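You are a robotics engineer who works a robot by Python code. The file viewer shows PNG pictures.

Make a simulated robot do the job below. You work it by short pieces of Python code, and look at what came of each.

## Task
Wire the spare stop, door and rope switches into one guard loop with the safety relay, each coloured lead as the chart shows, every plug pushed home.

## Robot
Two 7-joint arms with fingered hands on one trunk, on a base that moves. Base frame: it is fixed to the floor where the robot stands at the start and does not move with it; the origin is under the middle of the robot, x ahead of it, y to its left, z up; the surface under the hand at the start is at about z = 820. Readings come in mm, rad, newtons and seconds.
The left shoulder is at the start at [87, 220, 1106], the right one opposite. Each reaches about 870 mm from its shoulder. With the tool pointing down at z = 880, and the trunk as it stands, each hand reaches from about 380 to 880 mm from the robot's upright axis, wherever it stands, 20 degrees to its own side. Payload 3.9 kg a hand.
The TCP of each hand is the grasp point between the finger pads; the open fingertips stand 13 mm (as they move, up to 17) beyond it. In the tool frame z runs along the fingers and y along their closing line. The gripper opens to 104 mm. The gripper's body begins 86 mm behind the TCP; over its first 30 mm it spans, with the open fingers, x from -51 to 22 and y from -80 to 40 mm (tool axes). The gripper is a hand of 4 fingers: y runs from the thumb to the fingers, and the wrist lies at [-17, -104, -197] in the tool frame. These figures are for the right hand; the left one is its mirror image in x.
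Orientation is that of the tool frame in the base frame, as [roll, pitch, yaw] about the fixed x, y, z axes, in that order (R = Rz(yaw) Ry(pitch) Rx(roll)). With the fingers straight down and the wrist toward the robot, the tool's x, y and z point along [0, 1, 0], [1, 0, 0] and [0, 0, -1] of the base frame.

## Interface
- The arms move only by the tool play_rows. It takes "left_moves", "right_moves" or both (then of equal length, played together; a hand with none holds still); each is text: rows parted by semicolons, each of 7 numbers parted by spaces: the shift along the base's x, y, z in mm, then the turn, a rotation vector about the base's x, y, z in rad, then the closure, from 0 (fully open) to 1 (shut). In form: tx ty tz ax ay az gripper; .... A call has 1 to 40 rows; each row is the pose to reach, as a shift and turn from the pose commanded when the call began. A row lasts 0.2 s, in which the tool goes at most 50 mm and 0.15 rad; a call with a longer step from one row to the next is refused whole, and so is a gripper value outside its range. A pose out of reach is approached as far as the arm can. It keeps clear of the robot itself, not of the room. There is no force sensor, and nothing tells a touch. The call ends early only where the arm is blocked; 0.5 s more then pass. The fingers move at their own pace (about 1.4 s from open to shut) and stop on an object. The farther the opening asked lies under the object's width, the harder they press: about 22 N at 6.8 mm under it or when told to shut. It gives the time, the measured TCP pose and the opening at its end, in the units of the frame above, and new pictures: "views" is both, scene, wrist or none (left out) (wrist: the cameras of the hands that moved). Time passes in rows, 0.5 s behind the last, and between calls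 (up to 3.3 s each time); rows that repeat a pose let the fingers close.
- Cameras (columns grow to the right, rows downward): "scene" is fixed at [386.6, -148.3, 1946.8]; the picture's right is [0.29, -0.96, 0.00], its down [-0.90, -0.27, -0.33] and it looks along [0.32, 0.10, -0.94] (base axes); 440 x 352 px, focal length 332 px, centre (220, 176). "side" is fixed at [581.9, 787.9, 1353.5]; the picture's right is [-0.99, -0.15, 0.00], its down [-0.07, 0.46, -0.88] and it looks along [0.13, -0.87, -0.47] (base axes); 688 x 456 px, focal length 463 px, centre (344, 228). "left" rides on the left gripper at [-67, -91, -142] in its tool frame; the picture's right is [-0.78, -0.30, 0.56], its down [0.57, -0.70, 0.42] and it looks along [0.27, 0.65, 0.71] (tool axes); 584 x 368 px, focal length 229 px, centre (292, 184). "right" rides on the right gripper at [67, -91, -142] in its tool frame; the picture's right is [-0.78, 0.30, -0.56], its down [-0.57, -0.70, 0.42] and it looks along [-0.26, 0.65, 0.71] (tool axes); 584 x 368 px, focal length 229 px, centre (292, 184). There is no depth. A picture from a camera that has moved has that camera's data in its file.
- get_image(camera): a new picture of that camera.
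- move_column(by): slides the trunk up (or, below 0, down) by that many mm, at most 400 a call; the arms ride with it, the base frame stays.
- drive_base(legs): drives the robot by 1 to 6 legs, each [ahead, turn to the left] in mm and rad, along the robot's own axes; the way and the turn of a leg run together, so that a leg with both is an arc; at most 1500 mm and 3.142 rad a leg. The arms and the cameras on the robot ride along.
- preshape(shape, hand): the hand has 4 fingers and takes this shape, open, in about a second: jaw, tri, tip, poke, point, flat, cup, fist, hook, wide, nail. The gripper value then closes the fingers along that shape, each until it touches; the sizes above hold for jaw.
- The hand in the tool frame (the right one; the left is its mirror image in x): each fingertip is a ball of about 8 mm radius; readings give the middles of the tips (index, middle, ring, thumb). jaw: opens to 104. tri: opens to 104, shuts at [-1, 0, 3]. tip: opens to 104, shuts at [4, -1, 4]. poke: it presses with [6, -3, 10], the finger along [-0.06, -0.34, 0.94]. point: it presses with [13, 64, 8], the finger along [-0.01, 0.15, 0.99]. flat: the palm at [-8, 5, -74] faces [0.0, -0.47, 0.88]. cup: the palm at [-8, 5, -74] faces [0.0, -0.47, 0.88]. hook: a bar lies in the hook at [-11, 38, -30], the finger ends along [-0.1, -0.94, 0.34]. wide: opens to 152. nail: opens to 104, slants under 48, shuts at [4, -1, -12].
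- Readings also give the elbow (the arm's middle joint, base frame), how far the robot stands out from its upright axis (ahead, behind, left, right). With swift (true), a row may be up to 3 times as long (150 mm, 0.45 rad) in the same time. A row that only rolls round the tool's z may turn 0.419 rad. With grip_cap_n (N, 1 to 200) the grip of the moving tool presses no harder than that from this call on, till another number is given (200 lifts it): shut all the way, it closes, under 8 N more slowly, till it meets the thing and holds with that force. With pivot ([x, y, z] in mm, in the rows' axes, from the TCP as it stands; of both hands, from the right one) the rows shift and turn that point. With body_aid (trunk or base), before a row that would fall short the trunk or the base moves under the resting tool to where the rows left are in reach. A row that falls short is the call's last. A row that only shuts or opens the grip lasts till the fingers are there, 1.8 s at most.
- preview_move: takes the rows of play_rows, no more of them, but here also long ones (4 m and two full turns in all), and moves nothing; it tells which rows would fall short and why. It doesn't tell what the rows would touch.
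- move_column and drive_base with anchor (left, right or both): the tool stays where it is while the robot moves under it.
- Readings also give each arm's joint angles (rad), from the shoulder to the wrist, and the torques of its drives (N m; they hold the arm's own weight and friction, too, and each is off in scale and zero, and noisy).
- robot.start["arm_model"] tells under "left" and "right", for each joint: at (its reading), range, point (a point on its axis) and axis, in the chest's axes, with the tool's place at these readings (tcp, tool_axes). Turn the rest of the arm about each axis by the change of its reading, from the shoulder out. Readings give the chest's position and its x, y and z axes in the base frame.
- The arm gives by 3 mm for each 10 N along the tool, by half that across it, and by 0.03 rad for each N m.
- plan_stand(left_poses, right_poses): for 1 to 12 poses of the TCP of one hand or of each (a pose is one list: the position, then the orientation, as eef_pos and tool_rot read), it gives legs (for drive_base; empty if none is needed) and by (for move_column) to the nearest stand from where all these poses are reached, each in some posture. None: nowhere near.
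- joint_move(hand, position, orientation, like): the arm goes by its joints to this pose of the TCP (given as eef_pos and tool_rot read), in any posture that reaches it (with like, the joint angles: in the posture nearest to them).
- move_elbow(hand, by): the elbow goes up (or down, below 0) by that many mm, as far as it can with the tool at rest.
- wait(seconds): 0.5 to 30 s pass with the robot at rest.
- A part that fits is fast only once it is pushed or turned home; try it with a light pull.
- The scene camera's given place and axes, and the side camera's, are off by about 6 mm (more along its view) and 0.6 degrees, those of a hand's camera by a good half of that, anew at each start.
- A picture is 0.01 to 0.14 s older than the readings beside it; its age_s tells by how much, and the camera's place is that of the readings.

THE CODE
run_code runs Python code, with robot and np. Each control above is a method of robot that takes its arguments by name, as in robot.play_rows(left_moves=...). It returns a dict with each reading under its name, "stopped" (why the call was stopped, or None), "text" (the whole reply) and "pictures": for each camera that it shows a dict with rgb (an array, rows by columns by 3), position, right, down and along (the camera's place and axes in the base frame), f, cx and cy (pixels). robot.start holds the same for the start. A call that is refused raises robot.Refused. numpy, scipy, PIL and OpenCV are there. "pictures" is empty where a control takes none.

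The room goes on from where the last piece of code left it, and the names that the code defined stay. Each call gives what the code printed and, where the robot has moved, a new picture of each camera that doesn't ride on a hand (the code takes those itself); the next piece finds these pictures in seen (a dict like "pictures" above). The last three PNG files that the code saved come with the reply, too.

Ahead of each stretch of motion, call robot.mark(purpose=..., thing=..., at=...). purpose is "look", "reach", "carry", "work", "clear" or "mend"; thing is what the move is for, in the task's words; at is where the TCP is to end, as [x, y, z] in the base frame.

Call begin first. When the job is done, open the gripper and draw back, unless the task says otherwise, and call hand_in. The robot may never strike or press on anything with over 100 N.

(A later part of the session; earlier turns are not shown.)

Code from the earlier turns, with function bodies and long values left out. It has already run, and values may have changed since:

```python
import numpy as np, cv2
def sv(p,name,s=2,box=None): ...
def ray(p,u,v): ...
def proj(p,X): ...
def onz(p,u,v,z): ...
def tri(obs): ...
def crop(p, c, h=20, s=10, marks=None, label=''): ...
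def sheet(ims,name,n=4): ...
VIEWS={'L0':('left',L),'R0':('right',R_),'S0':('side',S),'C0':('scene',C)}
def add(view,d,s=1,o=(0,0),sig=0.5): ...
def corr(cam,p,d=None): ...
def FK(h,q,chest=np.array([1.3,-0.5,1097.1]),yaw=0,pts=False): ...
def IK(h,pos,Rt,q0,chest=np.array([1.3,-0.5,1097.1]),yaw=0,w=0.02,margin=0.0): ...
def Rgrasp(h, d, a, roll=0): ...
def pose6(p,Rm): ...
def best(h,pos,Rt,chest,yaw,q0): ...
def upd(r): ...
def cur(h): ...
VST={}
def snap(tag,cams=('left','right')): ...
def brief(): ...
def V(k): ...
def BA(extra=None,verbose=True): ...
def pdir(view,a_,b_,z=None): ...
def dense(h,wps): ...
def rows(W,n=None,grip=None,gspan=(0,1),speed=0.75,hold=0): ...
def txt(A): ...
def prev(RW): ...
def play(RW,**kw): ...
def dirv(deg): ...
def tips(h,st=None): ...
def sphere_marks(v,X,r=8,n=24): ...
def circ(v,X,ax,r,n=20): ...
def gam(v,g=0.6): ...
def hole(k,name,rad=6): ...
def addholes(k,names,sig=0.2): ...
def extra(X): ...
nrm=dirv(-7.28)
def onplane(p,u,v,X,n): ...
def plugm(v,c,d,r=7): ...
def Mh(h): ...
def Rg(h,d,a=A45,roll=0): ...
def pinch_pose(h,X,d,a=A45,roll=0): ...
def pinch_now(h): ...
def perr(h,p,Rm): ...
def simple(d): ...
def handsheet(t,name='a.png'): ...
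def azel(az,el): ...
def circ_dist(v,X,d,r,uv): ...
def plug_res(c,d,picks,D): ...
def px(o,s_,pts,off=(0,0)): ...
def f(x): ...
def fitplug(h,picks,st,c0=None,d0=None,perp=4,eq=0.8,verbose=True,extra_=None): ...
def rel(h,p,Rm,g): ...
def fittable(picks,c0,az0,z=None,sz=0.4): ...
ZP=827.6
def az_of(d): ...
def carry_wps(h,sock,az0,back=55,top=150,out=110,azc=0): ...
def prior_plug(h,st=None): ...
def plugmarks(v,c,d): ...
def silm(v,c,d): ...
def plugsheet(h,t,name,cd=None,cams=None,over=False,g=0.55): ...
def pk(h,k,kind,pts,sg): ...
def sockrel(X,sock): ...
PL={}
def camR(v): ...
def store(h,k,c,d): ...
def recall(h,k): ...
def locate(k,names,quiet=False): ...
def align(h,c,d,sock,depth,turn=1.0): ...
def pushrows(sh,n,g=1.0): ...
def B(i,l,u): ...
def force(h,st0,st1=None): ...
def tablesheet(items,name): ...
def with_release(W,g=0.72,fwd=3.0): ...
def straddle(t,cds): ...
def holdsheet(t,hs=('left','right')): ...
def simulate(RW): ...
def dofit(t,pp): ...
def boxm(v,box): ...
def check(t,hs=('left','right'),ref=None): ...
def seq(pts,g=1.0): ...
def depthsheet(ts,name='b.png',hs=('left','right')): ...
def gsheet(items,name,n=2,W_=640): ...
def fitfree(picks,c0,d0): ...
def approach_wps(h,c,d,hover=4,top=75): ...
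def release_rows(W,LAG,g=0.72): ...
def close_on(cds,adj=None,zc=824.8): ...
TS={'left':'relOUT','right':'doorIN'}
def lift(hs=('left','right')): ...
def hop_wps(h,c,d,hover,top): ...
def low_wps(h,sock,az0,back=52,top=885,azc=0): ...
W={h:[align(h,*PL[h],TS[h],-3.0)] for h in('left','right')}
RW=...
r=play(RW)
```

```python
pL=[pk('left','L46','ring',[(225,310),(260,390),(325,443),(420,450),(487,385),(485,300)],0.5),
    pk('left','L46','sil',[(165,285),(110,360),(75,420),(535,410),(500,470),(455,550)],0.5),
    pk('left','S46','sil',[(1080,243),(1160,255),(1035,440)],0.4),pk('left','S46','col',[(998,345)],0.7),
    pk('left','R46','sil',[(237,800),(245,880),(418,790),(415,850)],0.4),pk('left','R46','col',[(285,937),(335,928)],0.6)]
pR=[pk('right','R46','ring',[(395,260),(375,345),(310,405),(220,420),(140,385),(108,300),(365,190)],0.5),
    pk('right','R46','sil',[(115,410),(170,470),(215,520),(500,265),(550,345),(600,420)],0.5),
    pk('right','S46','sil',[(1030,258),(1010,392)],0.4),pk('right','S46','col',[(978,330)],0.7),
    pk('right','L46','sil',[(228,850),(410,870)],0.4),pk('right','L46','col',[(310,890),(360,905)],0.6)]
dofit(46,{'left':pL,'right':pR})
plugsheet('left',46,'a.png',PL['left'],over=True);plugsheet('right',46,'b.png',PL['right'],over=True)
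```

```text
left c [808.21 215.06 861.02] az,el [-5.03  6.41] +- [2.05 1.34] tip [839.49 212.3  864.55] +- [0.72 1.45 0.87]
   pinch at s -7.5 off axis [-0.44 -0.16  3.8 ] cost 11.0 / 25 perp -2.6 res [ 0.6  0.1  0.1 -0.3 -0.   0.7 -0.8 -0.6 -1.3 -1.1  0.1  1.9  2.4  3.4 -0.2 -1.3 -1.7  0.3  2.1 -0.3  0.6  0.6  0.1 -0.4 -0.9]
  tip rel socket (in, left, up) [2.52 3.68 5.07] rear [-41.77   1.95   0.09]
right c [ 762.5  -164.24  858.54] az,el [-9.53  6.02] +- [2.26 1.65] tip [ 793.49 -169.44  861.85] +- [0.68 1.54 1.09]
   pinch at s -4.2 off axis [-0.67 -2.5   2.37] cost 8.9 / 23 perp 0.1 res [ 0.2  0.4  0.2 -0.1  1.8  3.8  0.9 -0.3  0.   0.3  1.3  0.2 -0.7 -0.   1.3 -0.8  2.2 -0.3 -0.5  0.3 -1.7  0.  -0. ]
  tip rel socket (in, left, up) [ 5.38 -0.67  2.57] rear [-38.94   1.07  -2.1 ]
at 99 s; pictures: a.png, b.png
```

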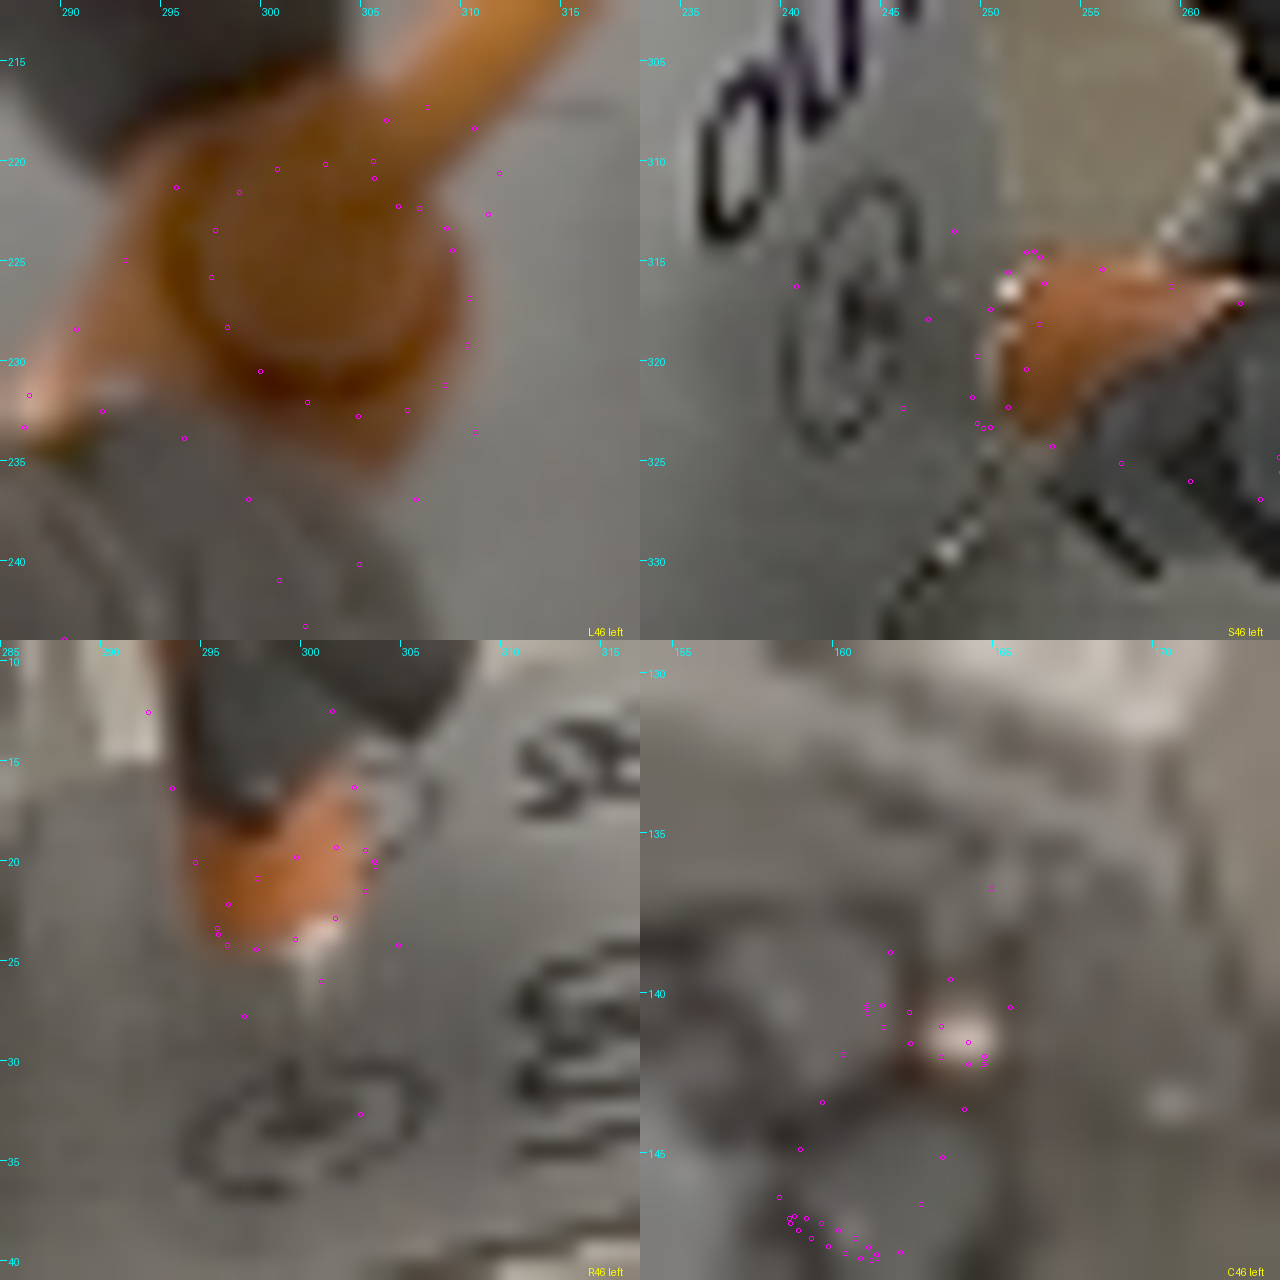

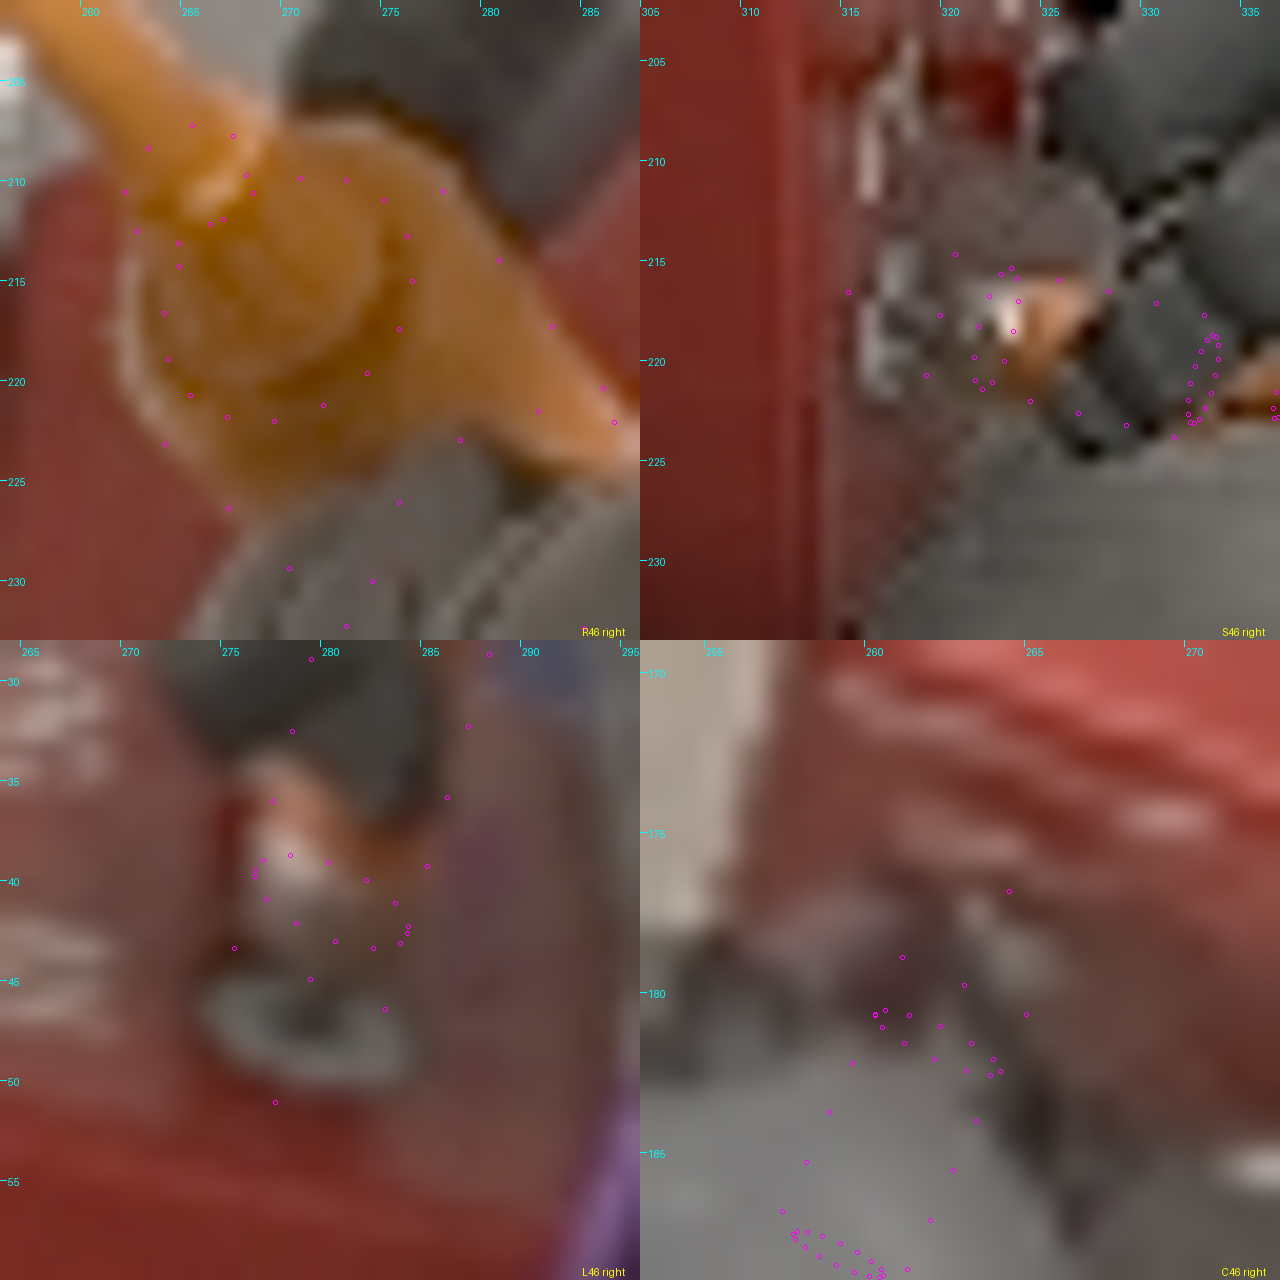

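```python
pL=[pk('left','L46','ring',[(225,310)],0.5)]
import copy
# restore in-hand poses from the good fit at 44
plugsheet('left',44,'a.png');plugsheet('right',44,'a.png')
for h,(c,d) in {'left':(np.array([793.64,213.15,856.47]),azel(*np.radians([-6.88,1.87]))),'right':(np.array([741.5,-161.21,856.65]),azel(*np.radians([-5.69,2.75])))}.items():
    store(h,h[0].upper()+'44',c,d)
robot.mark(purpose='work',thing='orange plugs: push home',at=[float(x) for x in cur('left')[0]+5*nrm])
RW={'left':seq([(0.3,0,-0.2),(1.5,0,-0.5),(3,0,-0.7),(4.5,0,-0.8),(5.5,0,-0.8)]),'right':seq([(0.3,0,0),(1.5,-0.2,0),(3,-0.3,-0.2),(4.5,-0.3,-0.3),(5.5,-0.3,-0.3)])}
r=play(RW,grip_cap_n=16);print(r['stopped'])
check(47,ref='L45');depthsheet([46,47])
```

```text
None
  L47 relIN [-1.2  1.4] 63;  L47 doorIN [ 0.6 -1.8] 3; -> [ 0.6 -0.5  0.3  1.1  0.9 -0.6]
  R47 relOUT [-1.   0.1] 7; -> [0. 0. 0. 0. 0. 0.]
left tip rel [5.87 0.81 0.8 ] rear [-38.73   0.74   0.82] gap 10.1 [-8.3, 9.9, 3.2] [1.2, -13.4, 1.1] F [ 8.2 -1.8 -1.4]
right tip rel [ 7.43  1.1  -0.83] rear [-37.16   0.86  -0.76] gap 11.5 [8.2, 12.6, 3.9] [-1.3, -10.8, 2.2] F [8.2 1.2 0.3]
at 100 s; pictures: scene, side, a.png, b.png
```

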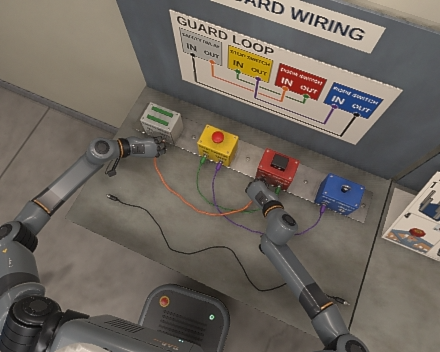

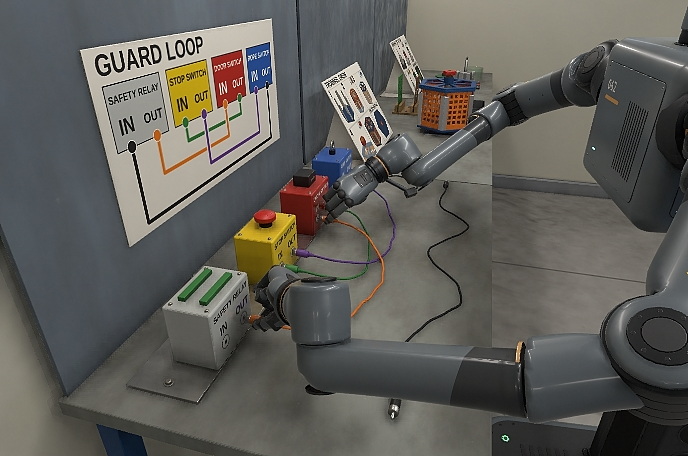

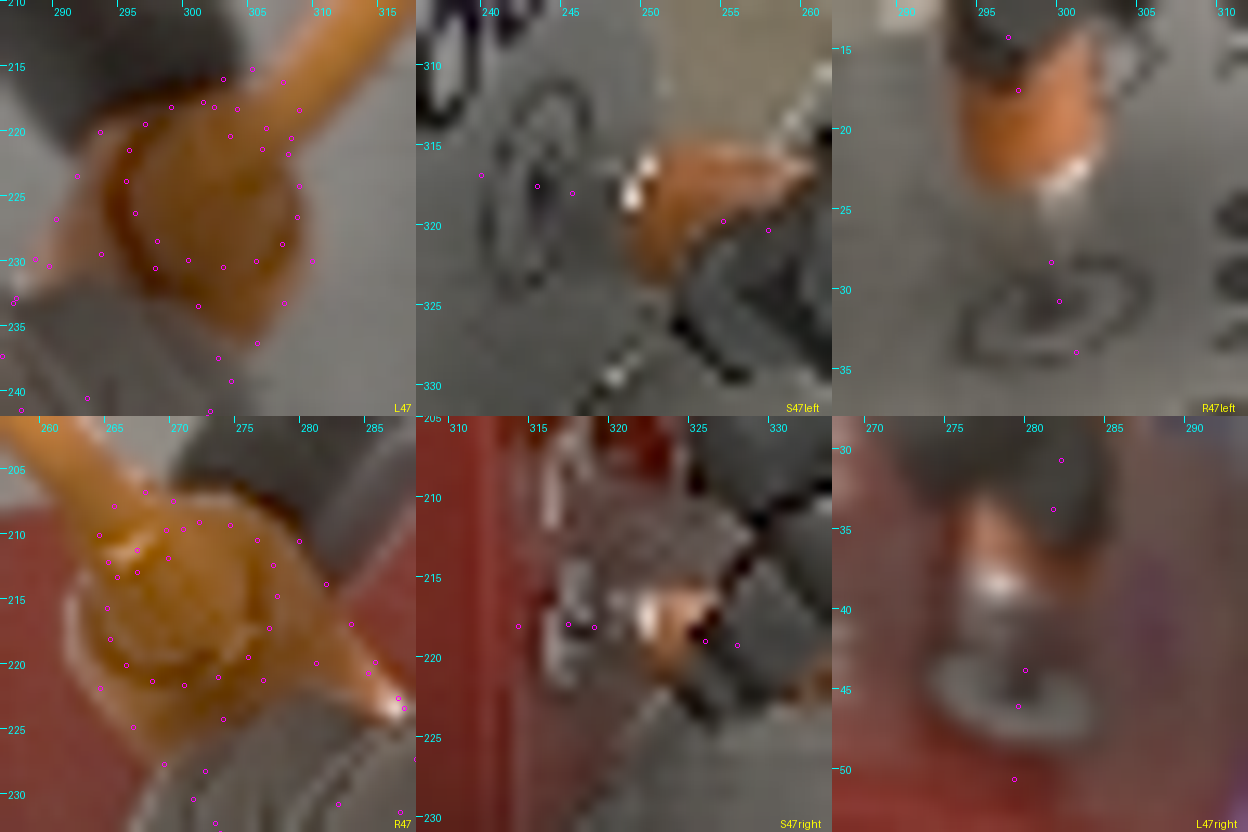

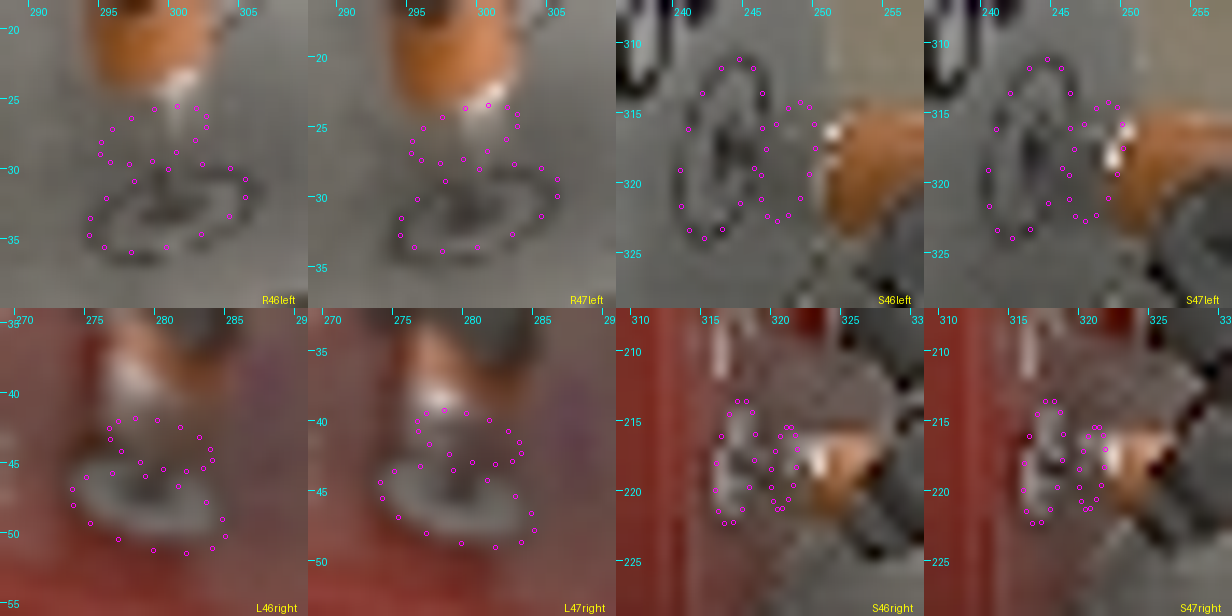

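```python
robot.mark(purpose='work',thing='orange plugs: push home',at=[float(x) for x in cur('left')[0]+5*nrm])
RW={'left':seq([(1.5,0,-0.3),(3,0,-0.6),(4.5,0,-0.7),(5.5,0,-0.7)]),'right':seq([(1.5,-0.2,0),(3,-0.3,0),(4.5,-0.3,0),(5.5,-0.3,0)])}
r=play(RW);print(r['stopped'])
check(48,ref='L45');depthsheet([47,48])
```

```text
None
  L48 relIN [0.2 1.5] 60;  L48 doorIN [ 2.4 -1.5] 3; -> [-0.1 -0.6  0.3  1.1 -0.2  0.1]
  R48 relOUT [-0.9 -0. ] 4; -> [0. 0. 0. 0. 0. 0.]
left tip rel [9.14 0.05 0.75] rear [-35.46  -0.03   0.71] gap 10.1 [-8.3, 9.9, 3.2] [0.3, -13.3, 1.8] F [10.9 -0.5 -0.8]
right tip rel [7.74 0.37 0.4 ] rear [-36.86   0.04   0.38] gap 11.6 [8.2, 12.6, 3.9] [-1.3, -10.8, 2.2] F [12.5  2.  -0.2]
at 101 s; pictures: scene, side, a.png, b.png
```

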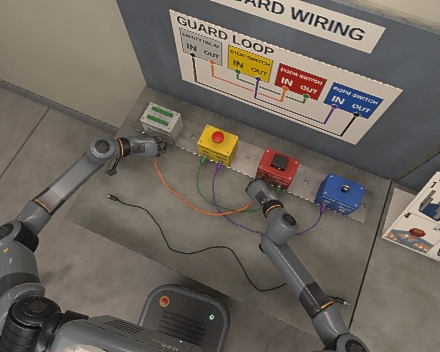

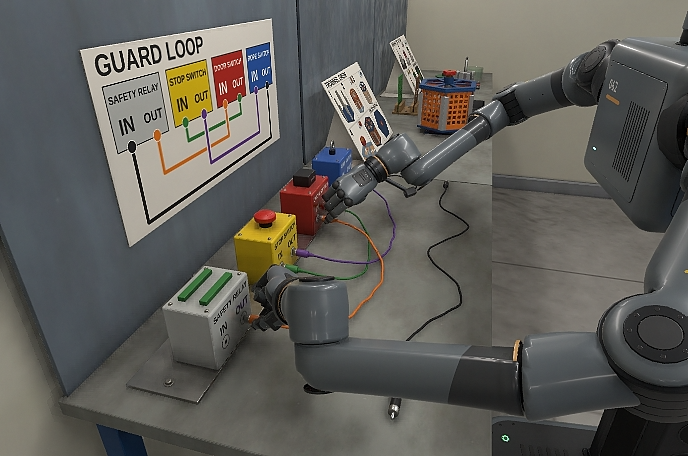

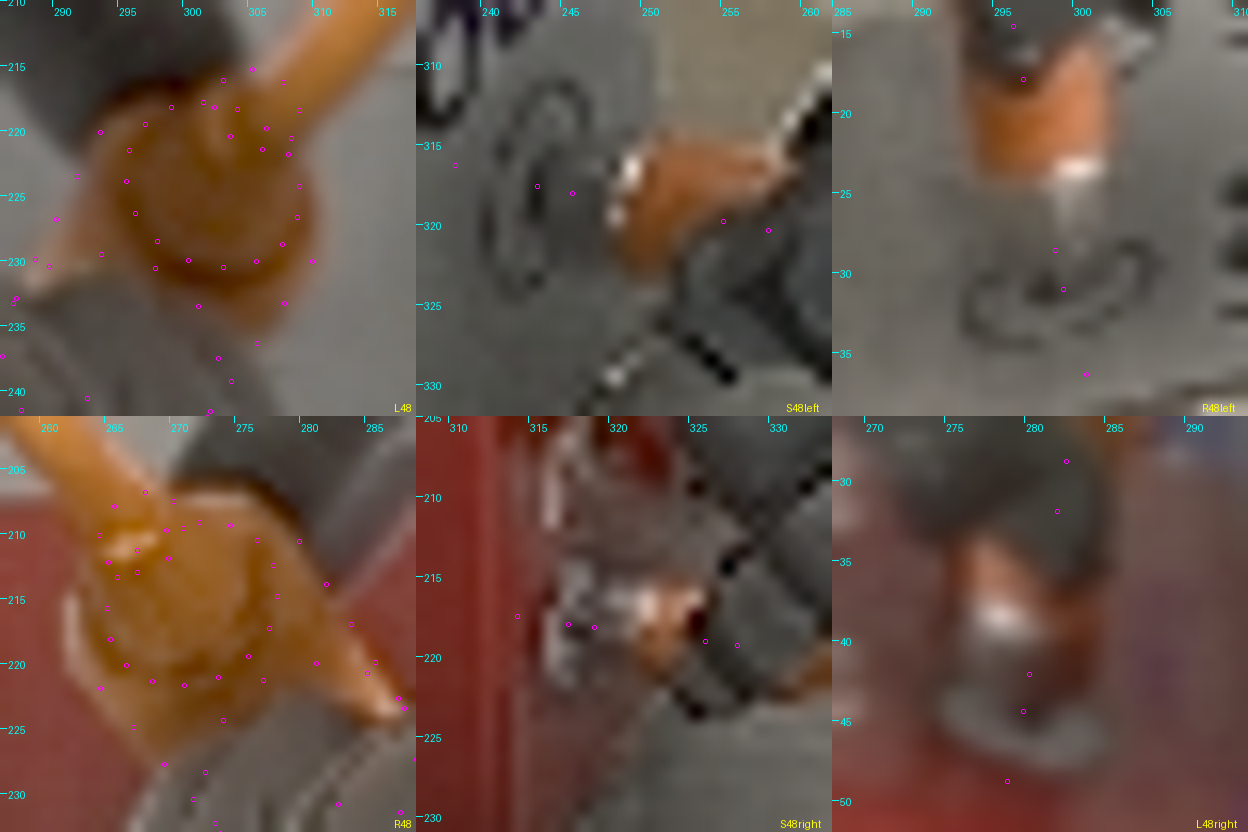

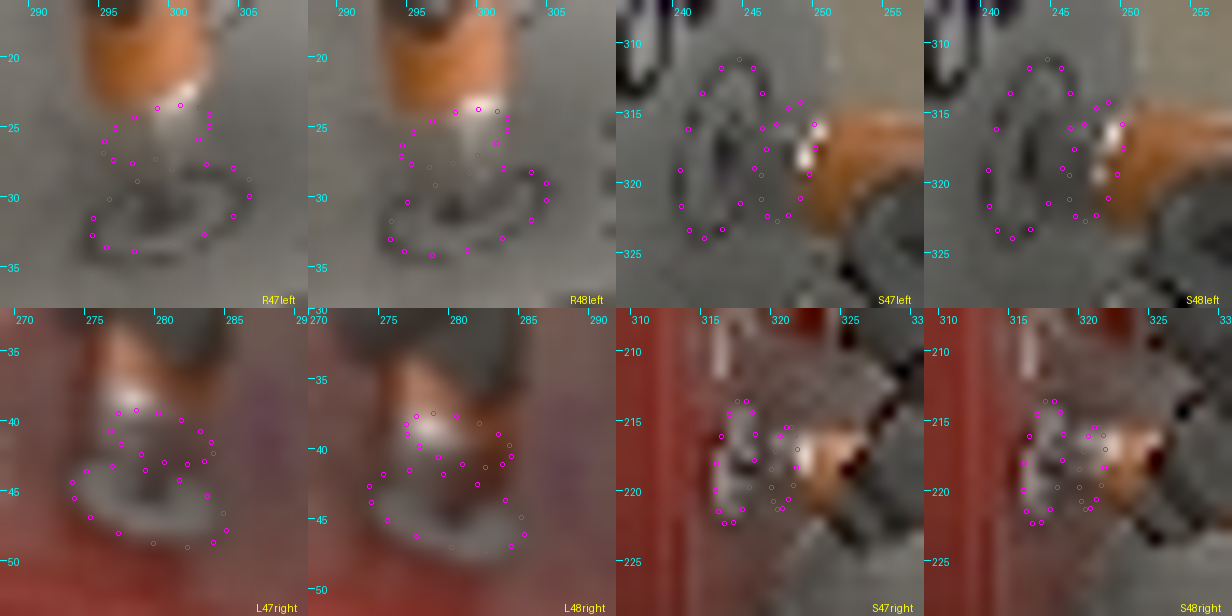

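```python
robot.mark(purpose='work',thing='orange plugs: push home',at=[float(x) for x in cur('left')[0]+4*nrm])
RW={'left':seq([(1.5,0,-0.4),(3,0,-0.7),(4,0,-0.8)]),'right':seq([(1.2,-0.1,-0.4),(2.5,-0.2,-0.7),(3.5,-0.2,-0.8)])}
r=play(RW);print(r['stopped'])
check(49,ref='L45');depthsheet([48,49])
```

```text
None
  L49 relIN [-2.4  1.7] 56;  L49 doorIN [1.1 0.2] 2; -> [ 1.2 -0.7  0.3  1.3  1.7 -1.1]
  R49 relOUT [-1.5  2.1] 1; -> [0. 0. 0. 0. 0. 0.]
left tip rel [13.6  -0.37 -0.44] rear [-31.    -0.37  -0.37] gap 10.1 [-8.3, 9.9, 3.2] [0.3, -13.3, 1.8] F [12.8 -0.3 -1.7]
right tip rel [12.95  0.87  0.38] rear [-31.65   0.6    0.38] gap 11.6 [8.2, 12.6, 3.9] [-0.3, -11.7, 1.6] F [12.3  2.4 -1.6]
at 102 s; pictures: scene, side, a.png, b.png
```

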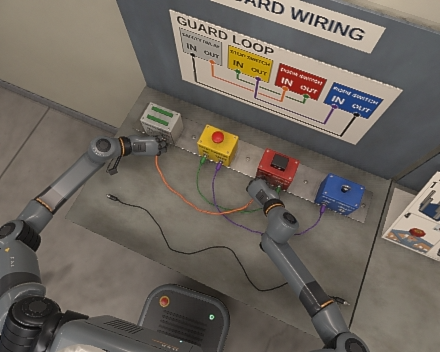

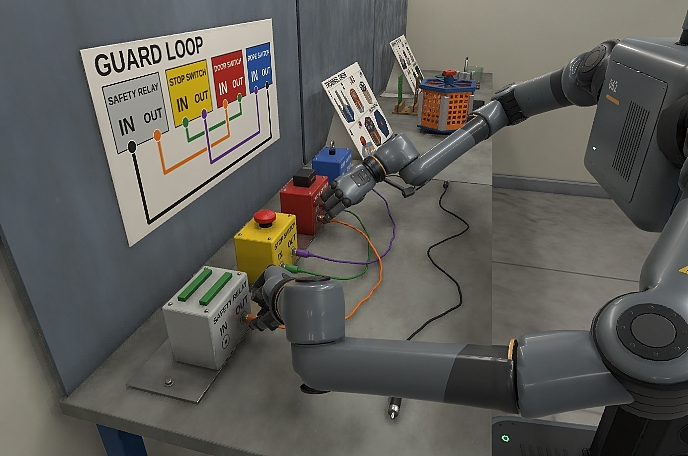

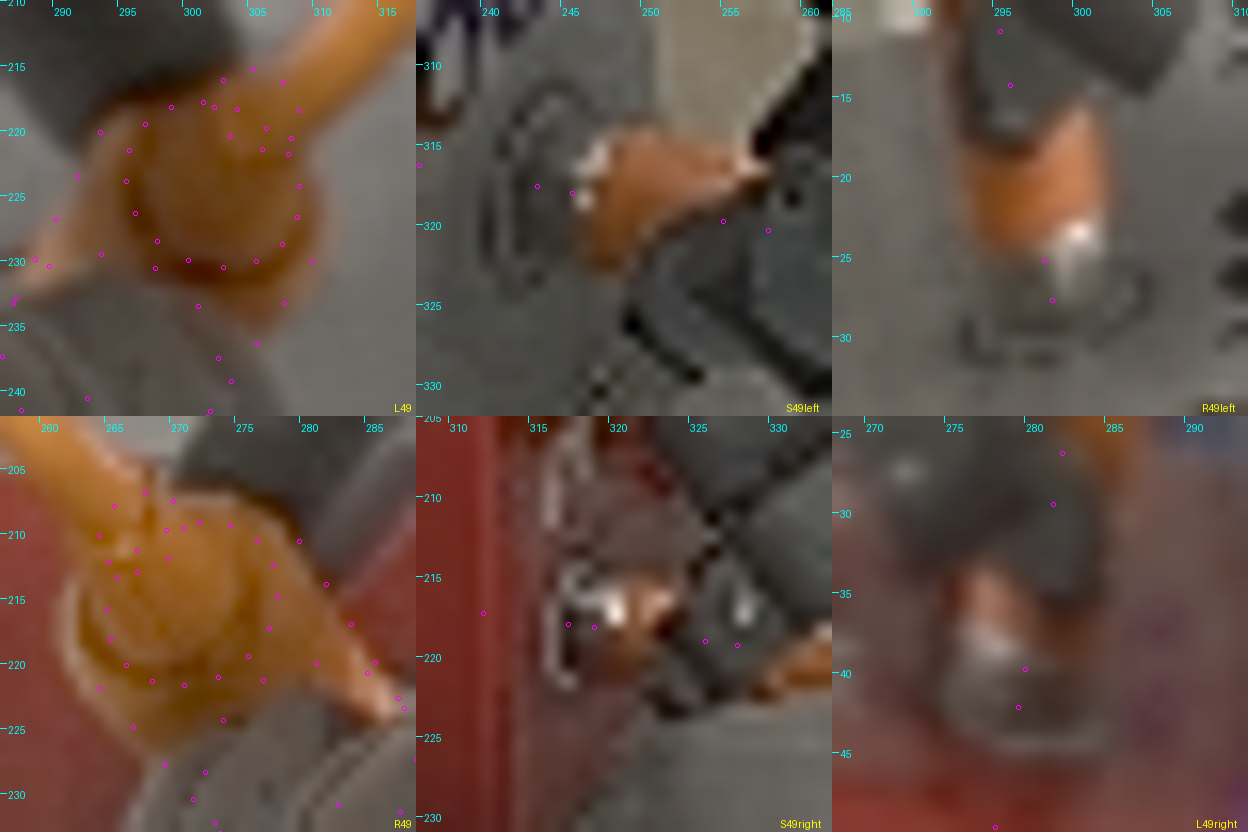

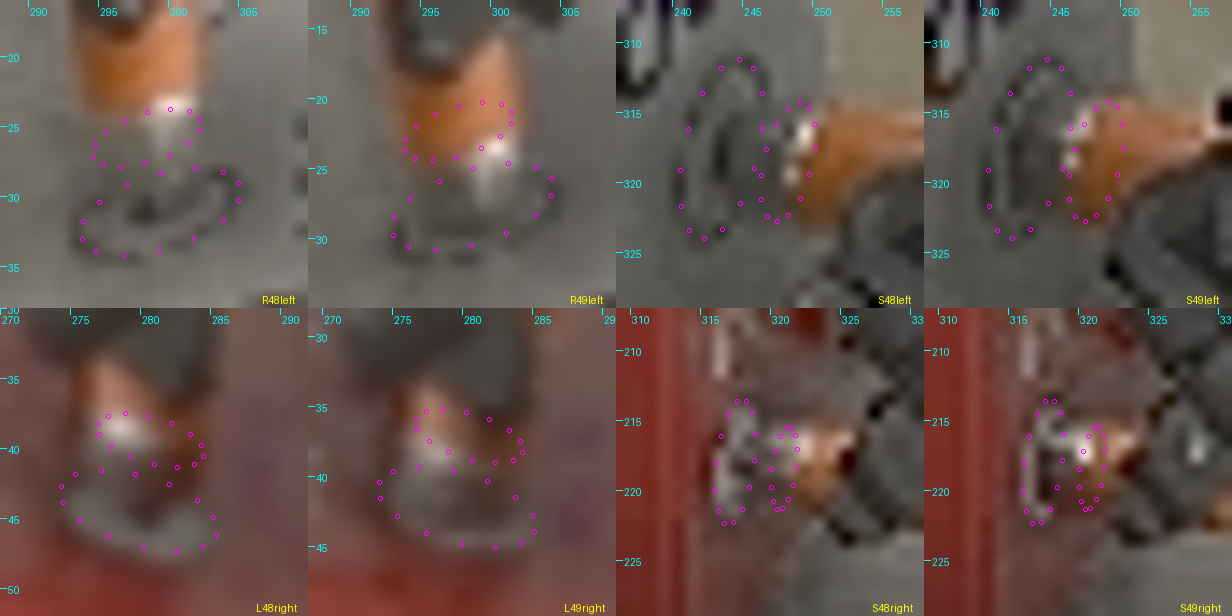

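```python
robot.mark(purpose='work',thing='orange plugs: last press and light test pull',at=[float(x) for x in cur('left')[0]-2*nrm])
pts=[(1.5,0,0),(2.5,0,0),(2.5,0,0),(-1,0,0.2),(-5,0,0.4),(-9,0,0.6),(-11,0,0.6)]
r=play({'left':seq(pts),'right':seq(pts)});print(r['stopped'])
check(50,ref='L45');depthsheet([49,50])
```

```text
None
  L50 relIN [-2.   3.4] 58;  L50 doorIN [0.6 0.7] 3; -> [ 1.  -1.3  0.7  2.5  1.5 -0.9]
  R50 relOUT [-1.   1.5] 2; -> [0. 0. 0. 0. 0. 0.]
left tip rel [11.93 -0.17 -1.14] rear [-32.67  -0.29  -1.25] gap 10.1 [-8.3, 10.8, 3.9] [1.2, -12.0, 2.1] F [-3.1  0.5 -0.5]
right tip rel [11.17 -0.24 -1.  ] rear [-33.43  -0.32  -1.17] gap 11.3 [8.2, 12.6, 3.9] [-0.2, -9.8, 1.7] F [-3.  -1.  -0.2]
at 104 s; pictures: scene, side, a.png, b.png
```

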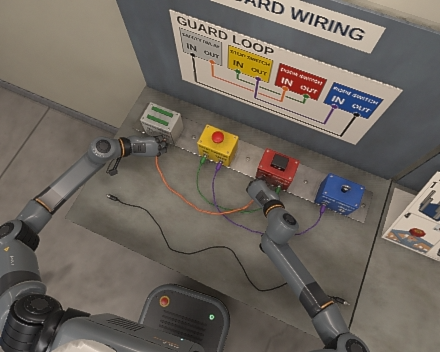

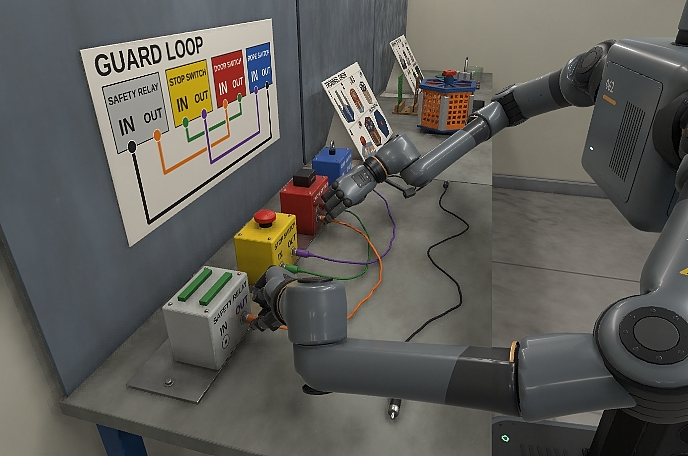

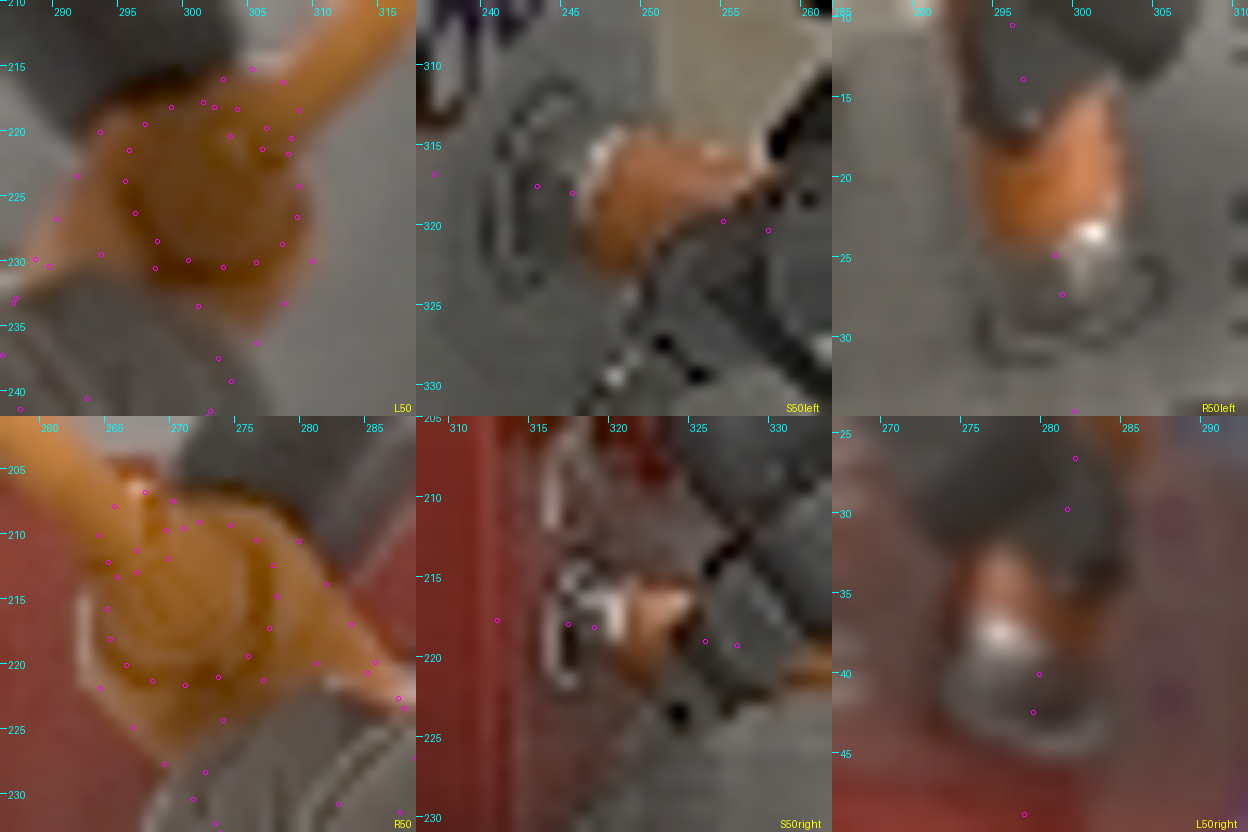

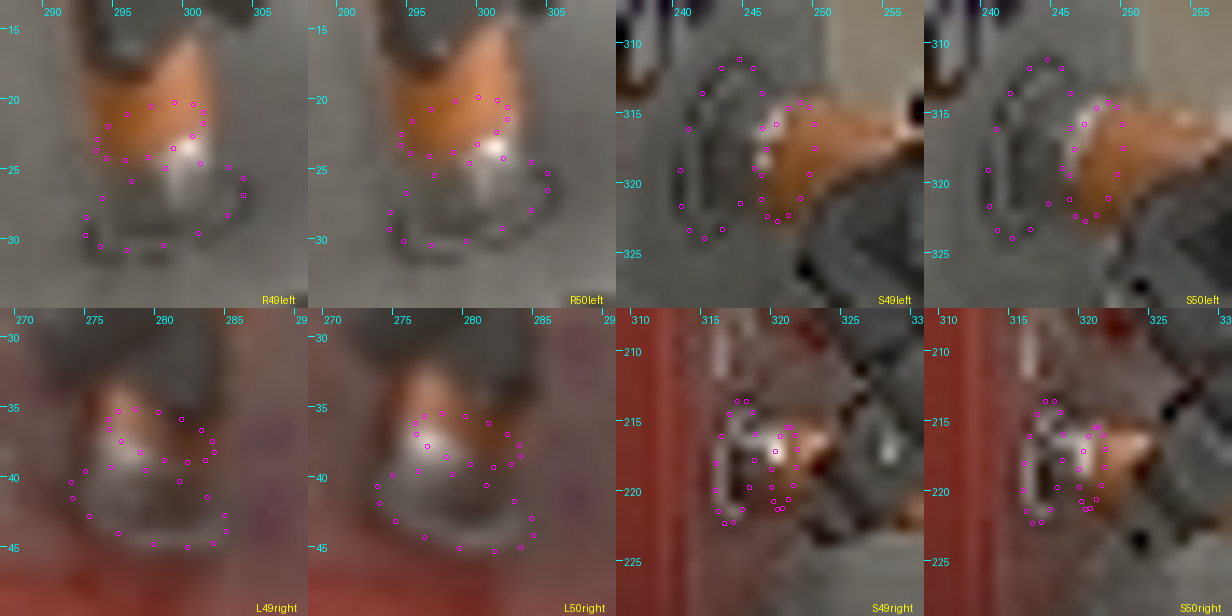

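```python
cL0=np.array([578,316,ZP]);dL0=dirv(84);cR0=np.array([474,-496,ZP]);dR0=dirv(-94)
for k in VIEWS:
    if int(''.join(ch for ch in k if ch.isdigit()) or 0)>=0:
        v=V(k)
        out=[]
        for X in(cL0,cR0):
            uv=proj(v,X);z=(X-v['position'])@v['along'];Hh,Ww=v['rgb'].shape[:2]
            out.append((uv.round(),round(z)) if (z>0 and 8<uv[0]<Ww-8 and 8<uv[1]<Hh-8) else None)
        if k[0] in 'LR' and any(out): print(k,out)
gsheet([('bl','S50',cL0,20,(cL0,dL0)),('bl','C50',cL0,13,(cL0,dL0)),('br','S50',cR0,13,(cR0,dR0)),('br','C50',cR0,13,(cR0,dR0))],'a.png')
```

```text
L0 [(array([320., 281.]), 449), None]
L1 [(array([367., 354.]), 432), None]
R22 [None, (array([309., 360.]), 444)]
L36 [(array([284., 352.]), 242), None]
R36 [None, (array([291., 326.]), 247)]
L37 [(array([280., 354.]), 240), None]
R37 [None, (array([294., 331.]), 245)]
L38 [(array([300., 348.]), 246), None]
R38 [None, (array([276., 327.]), 251)]
at 104 s; pictures: a.png
```

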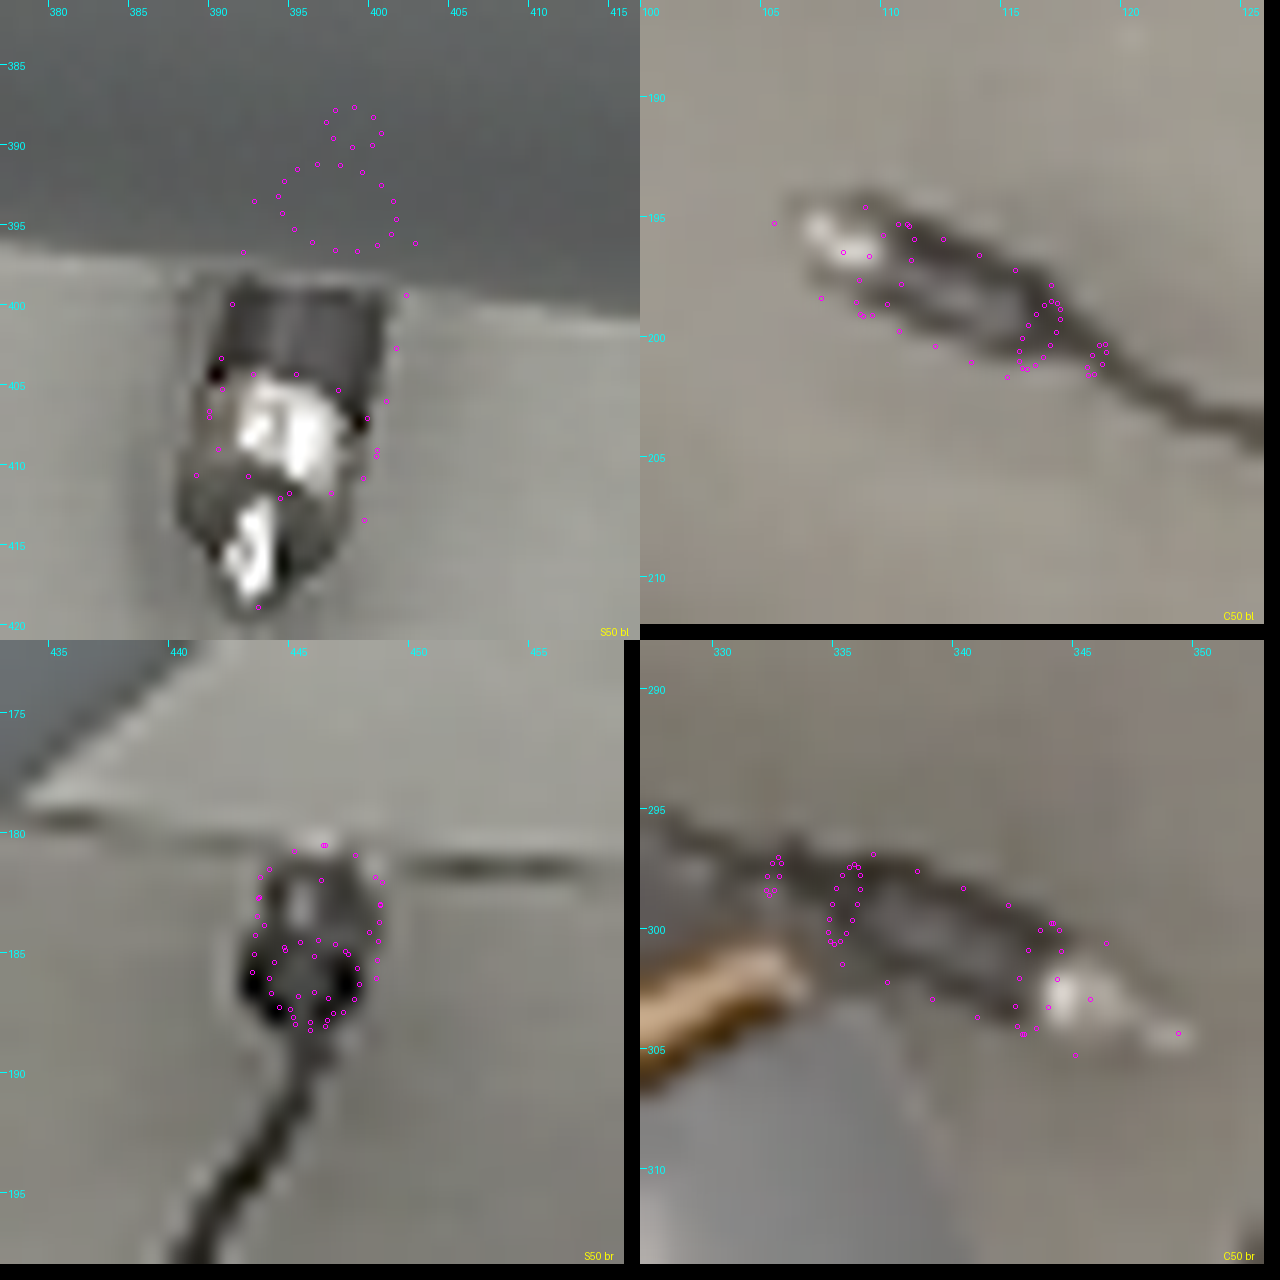

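```python
gsheet([('bl','L38',cL0,26,None),('bl','L0',cL0,16,None),('br','R38',cR0,26,None),('br','R37',cR0,26,None)],'b.png')
gsheet([('bl','S50',cL0,20,None),('bl','C50',cL0,13,None),('br','S50',cR0,13,None),('br','C50',cR0,13,None)],'a.png')
```

```text
at 104 s; pictures: b.png, a.png
```

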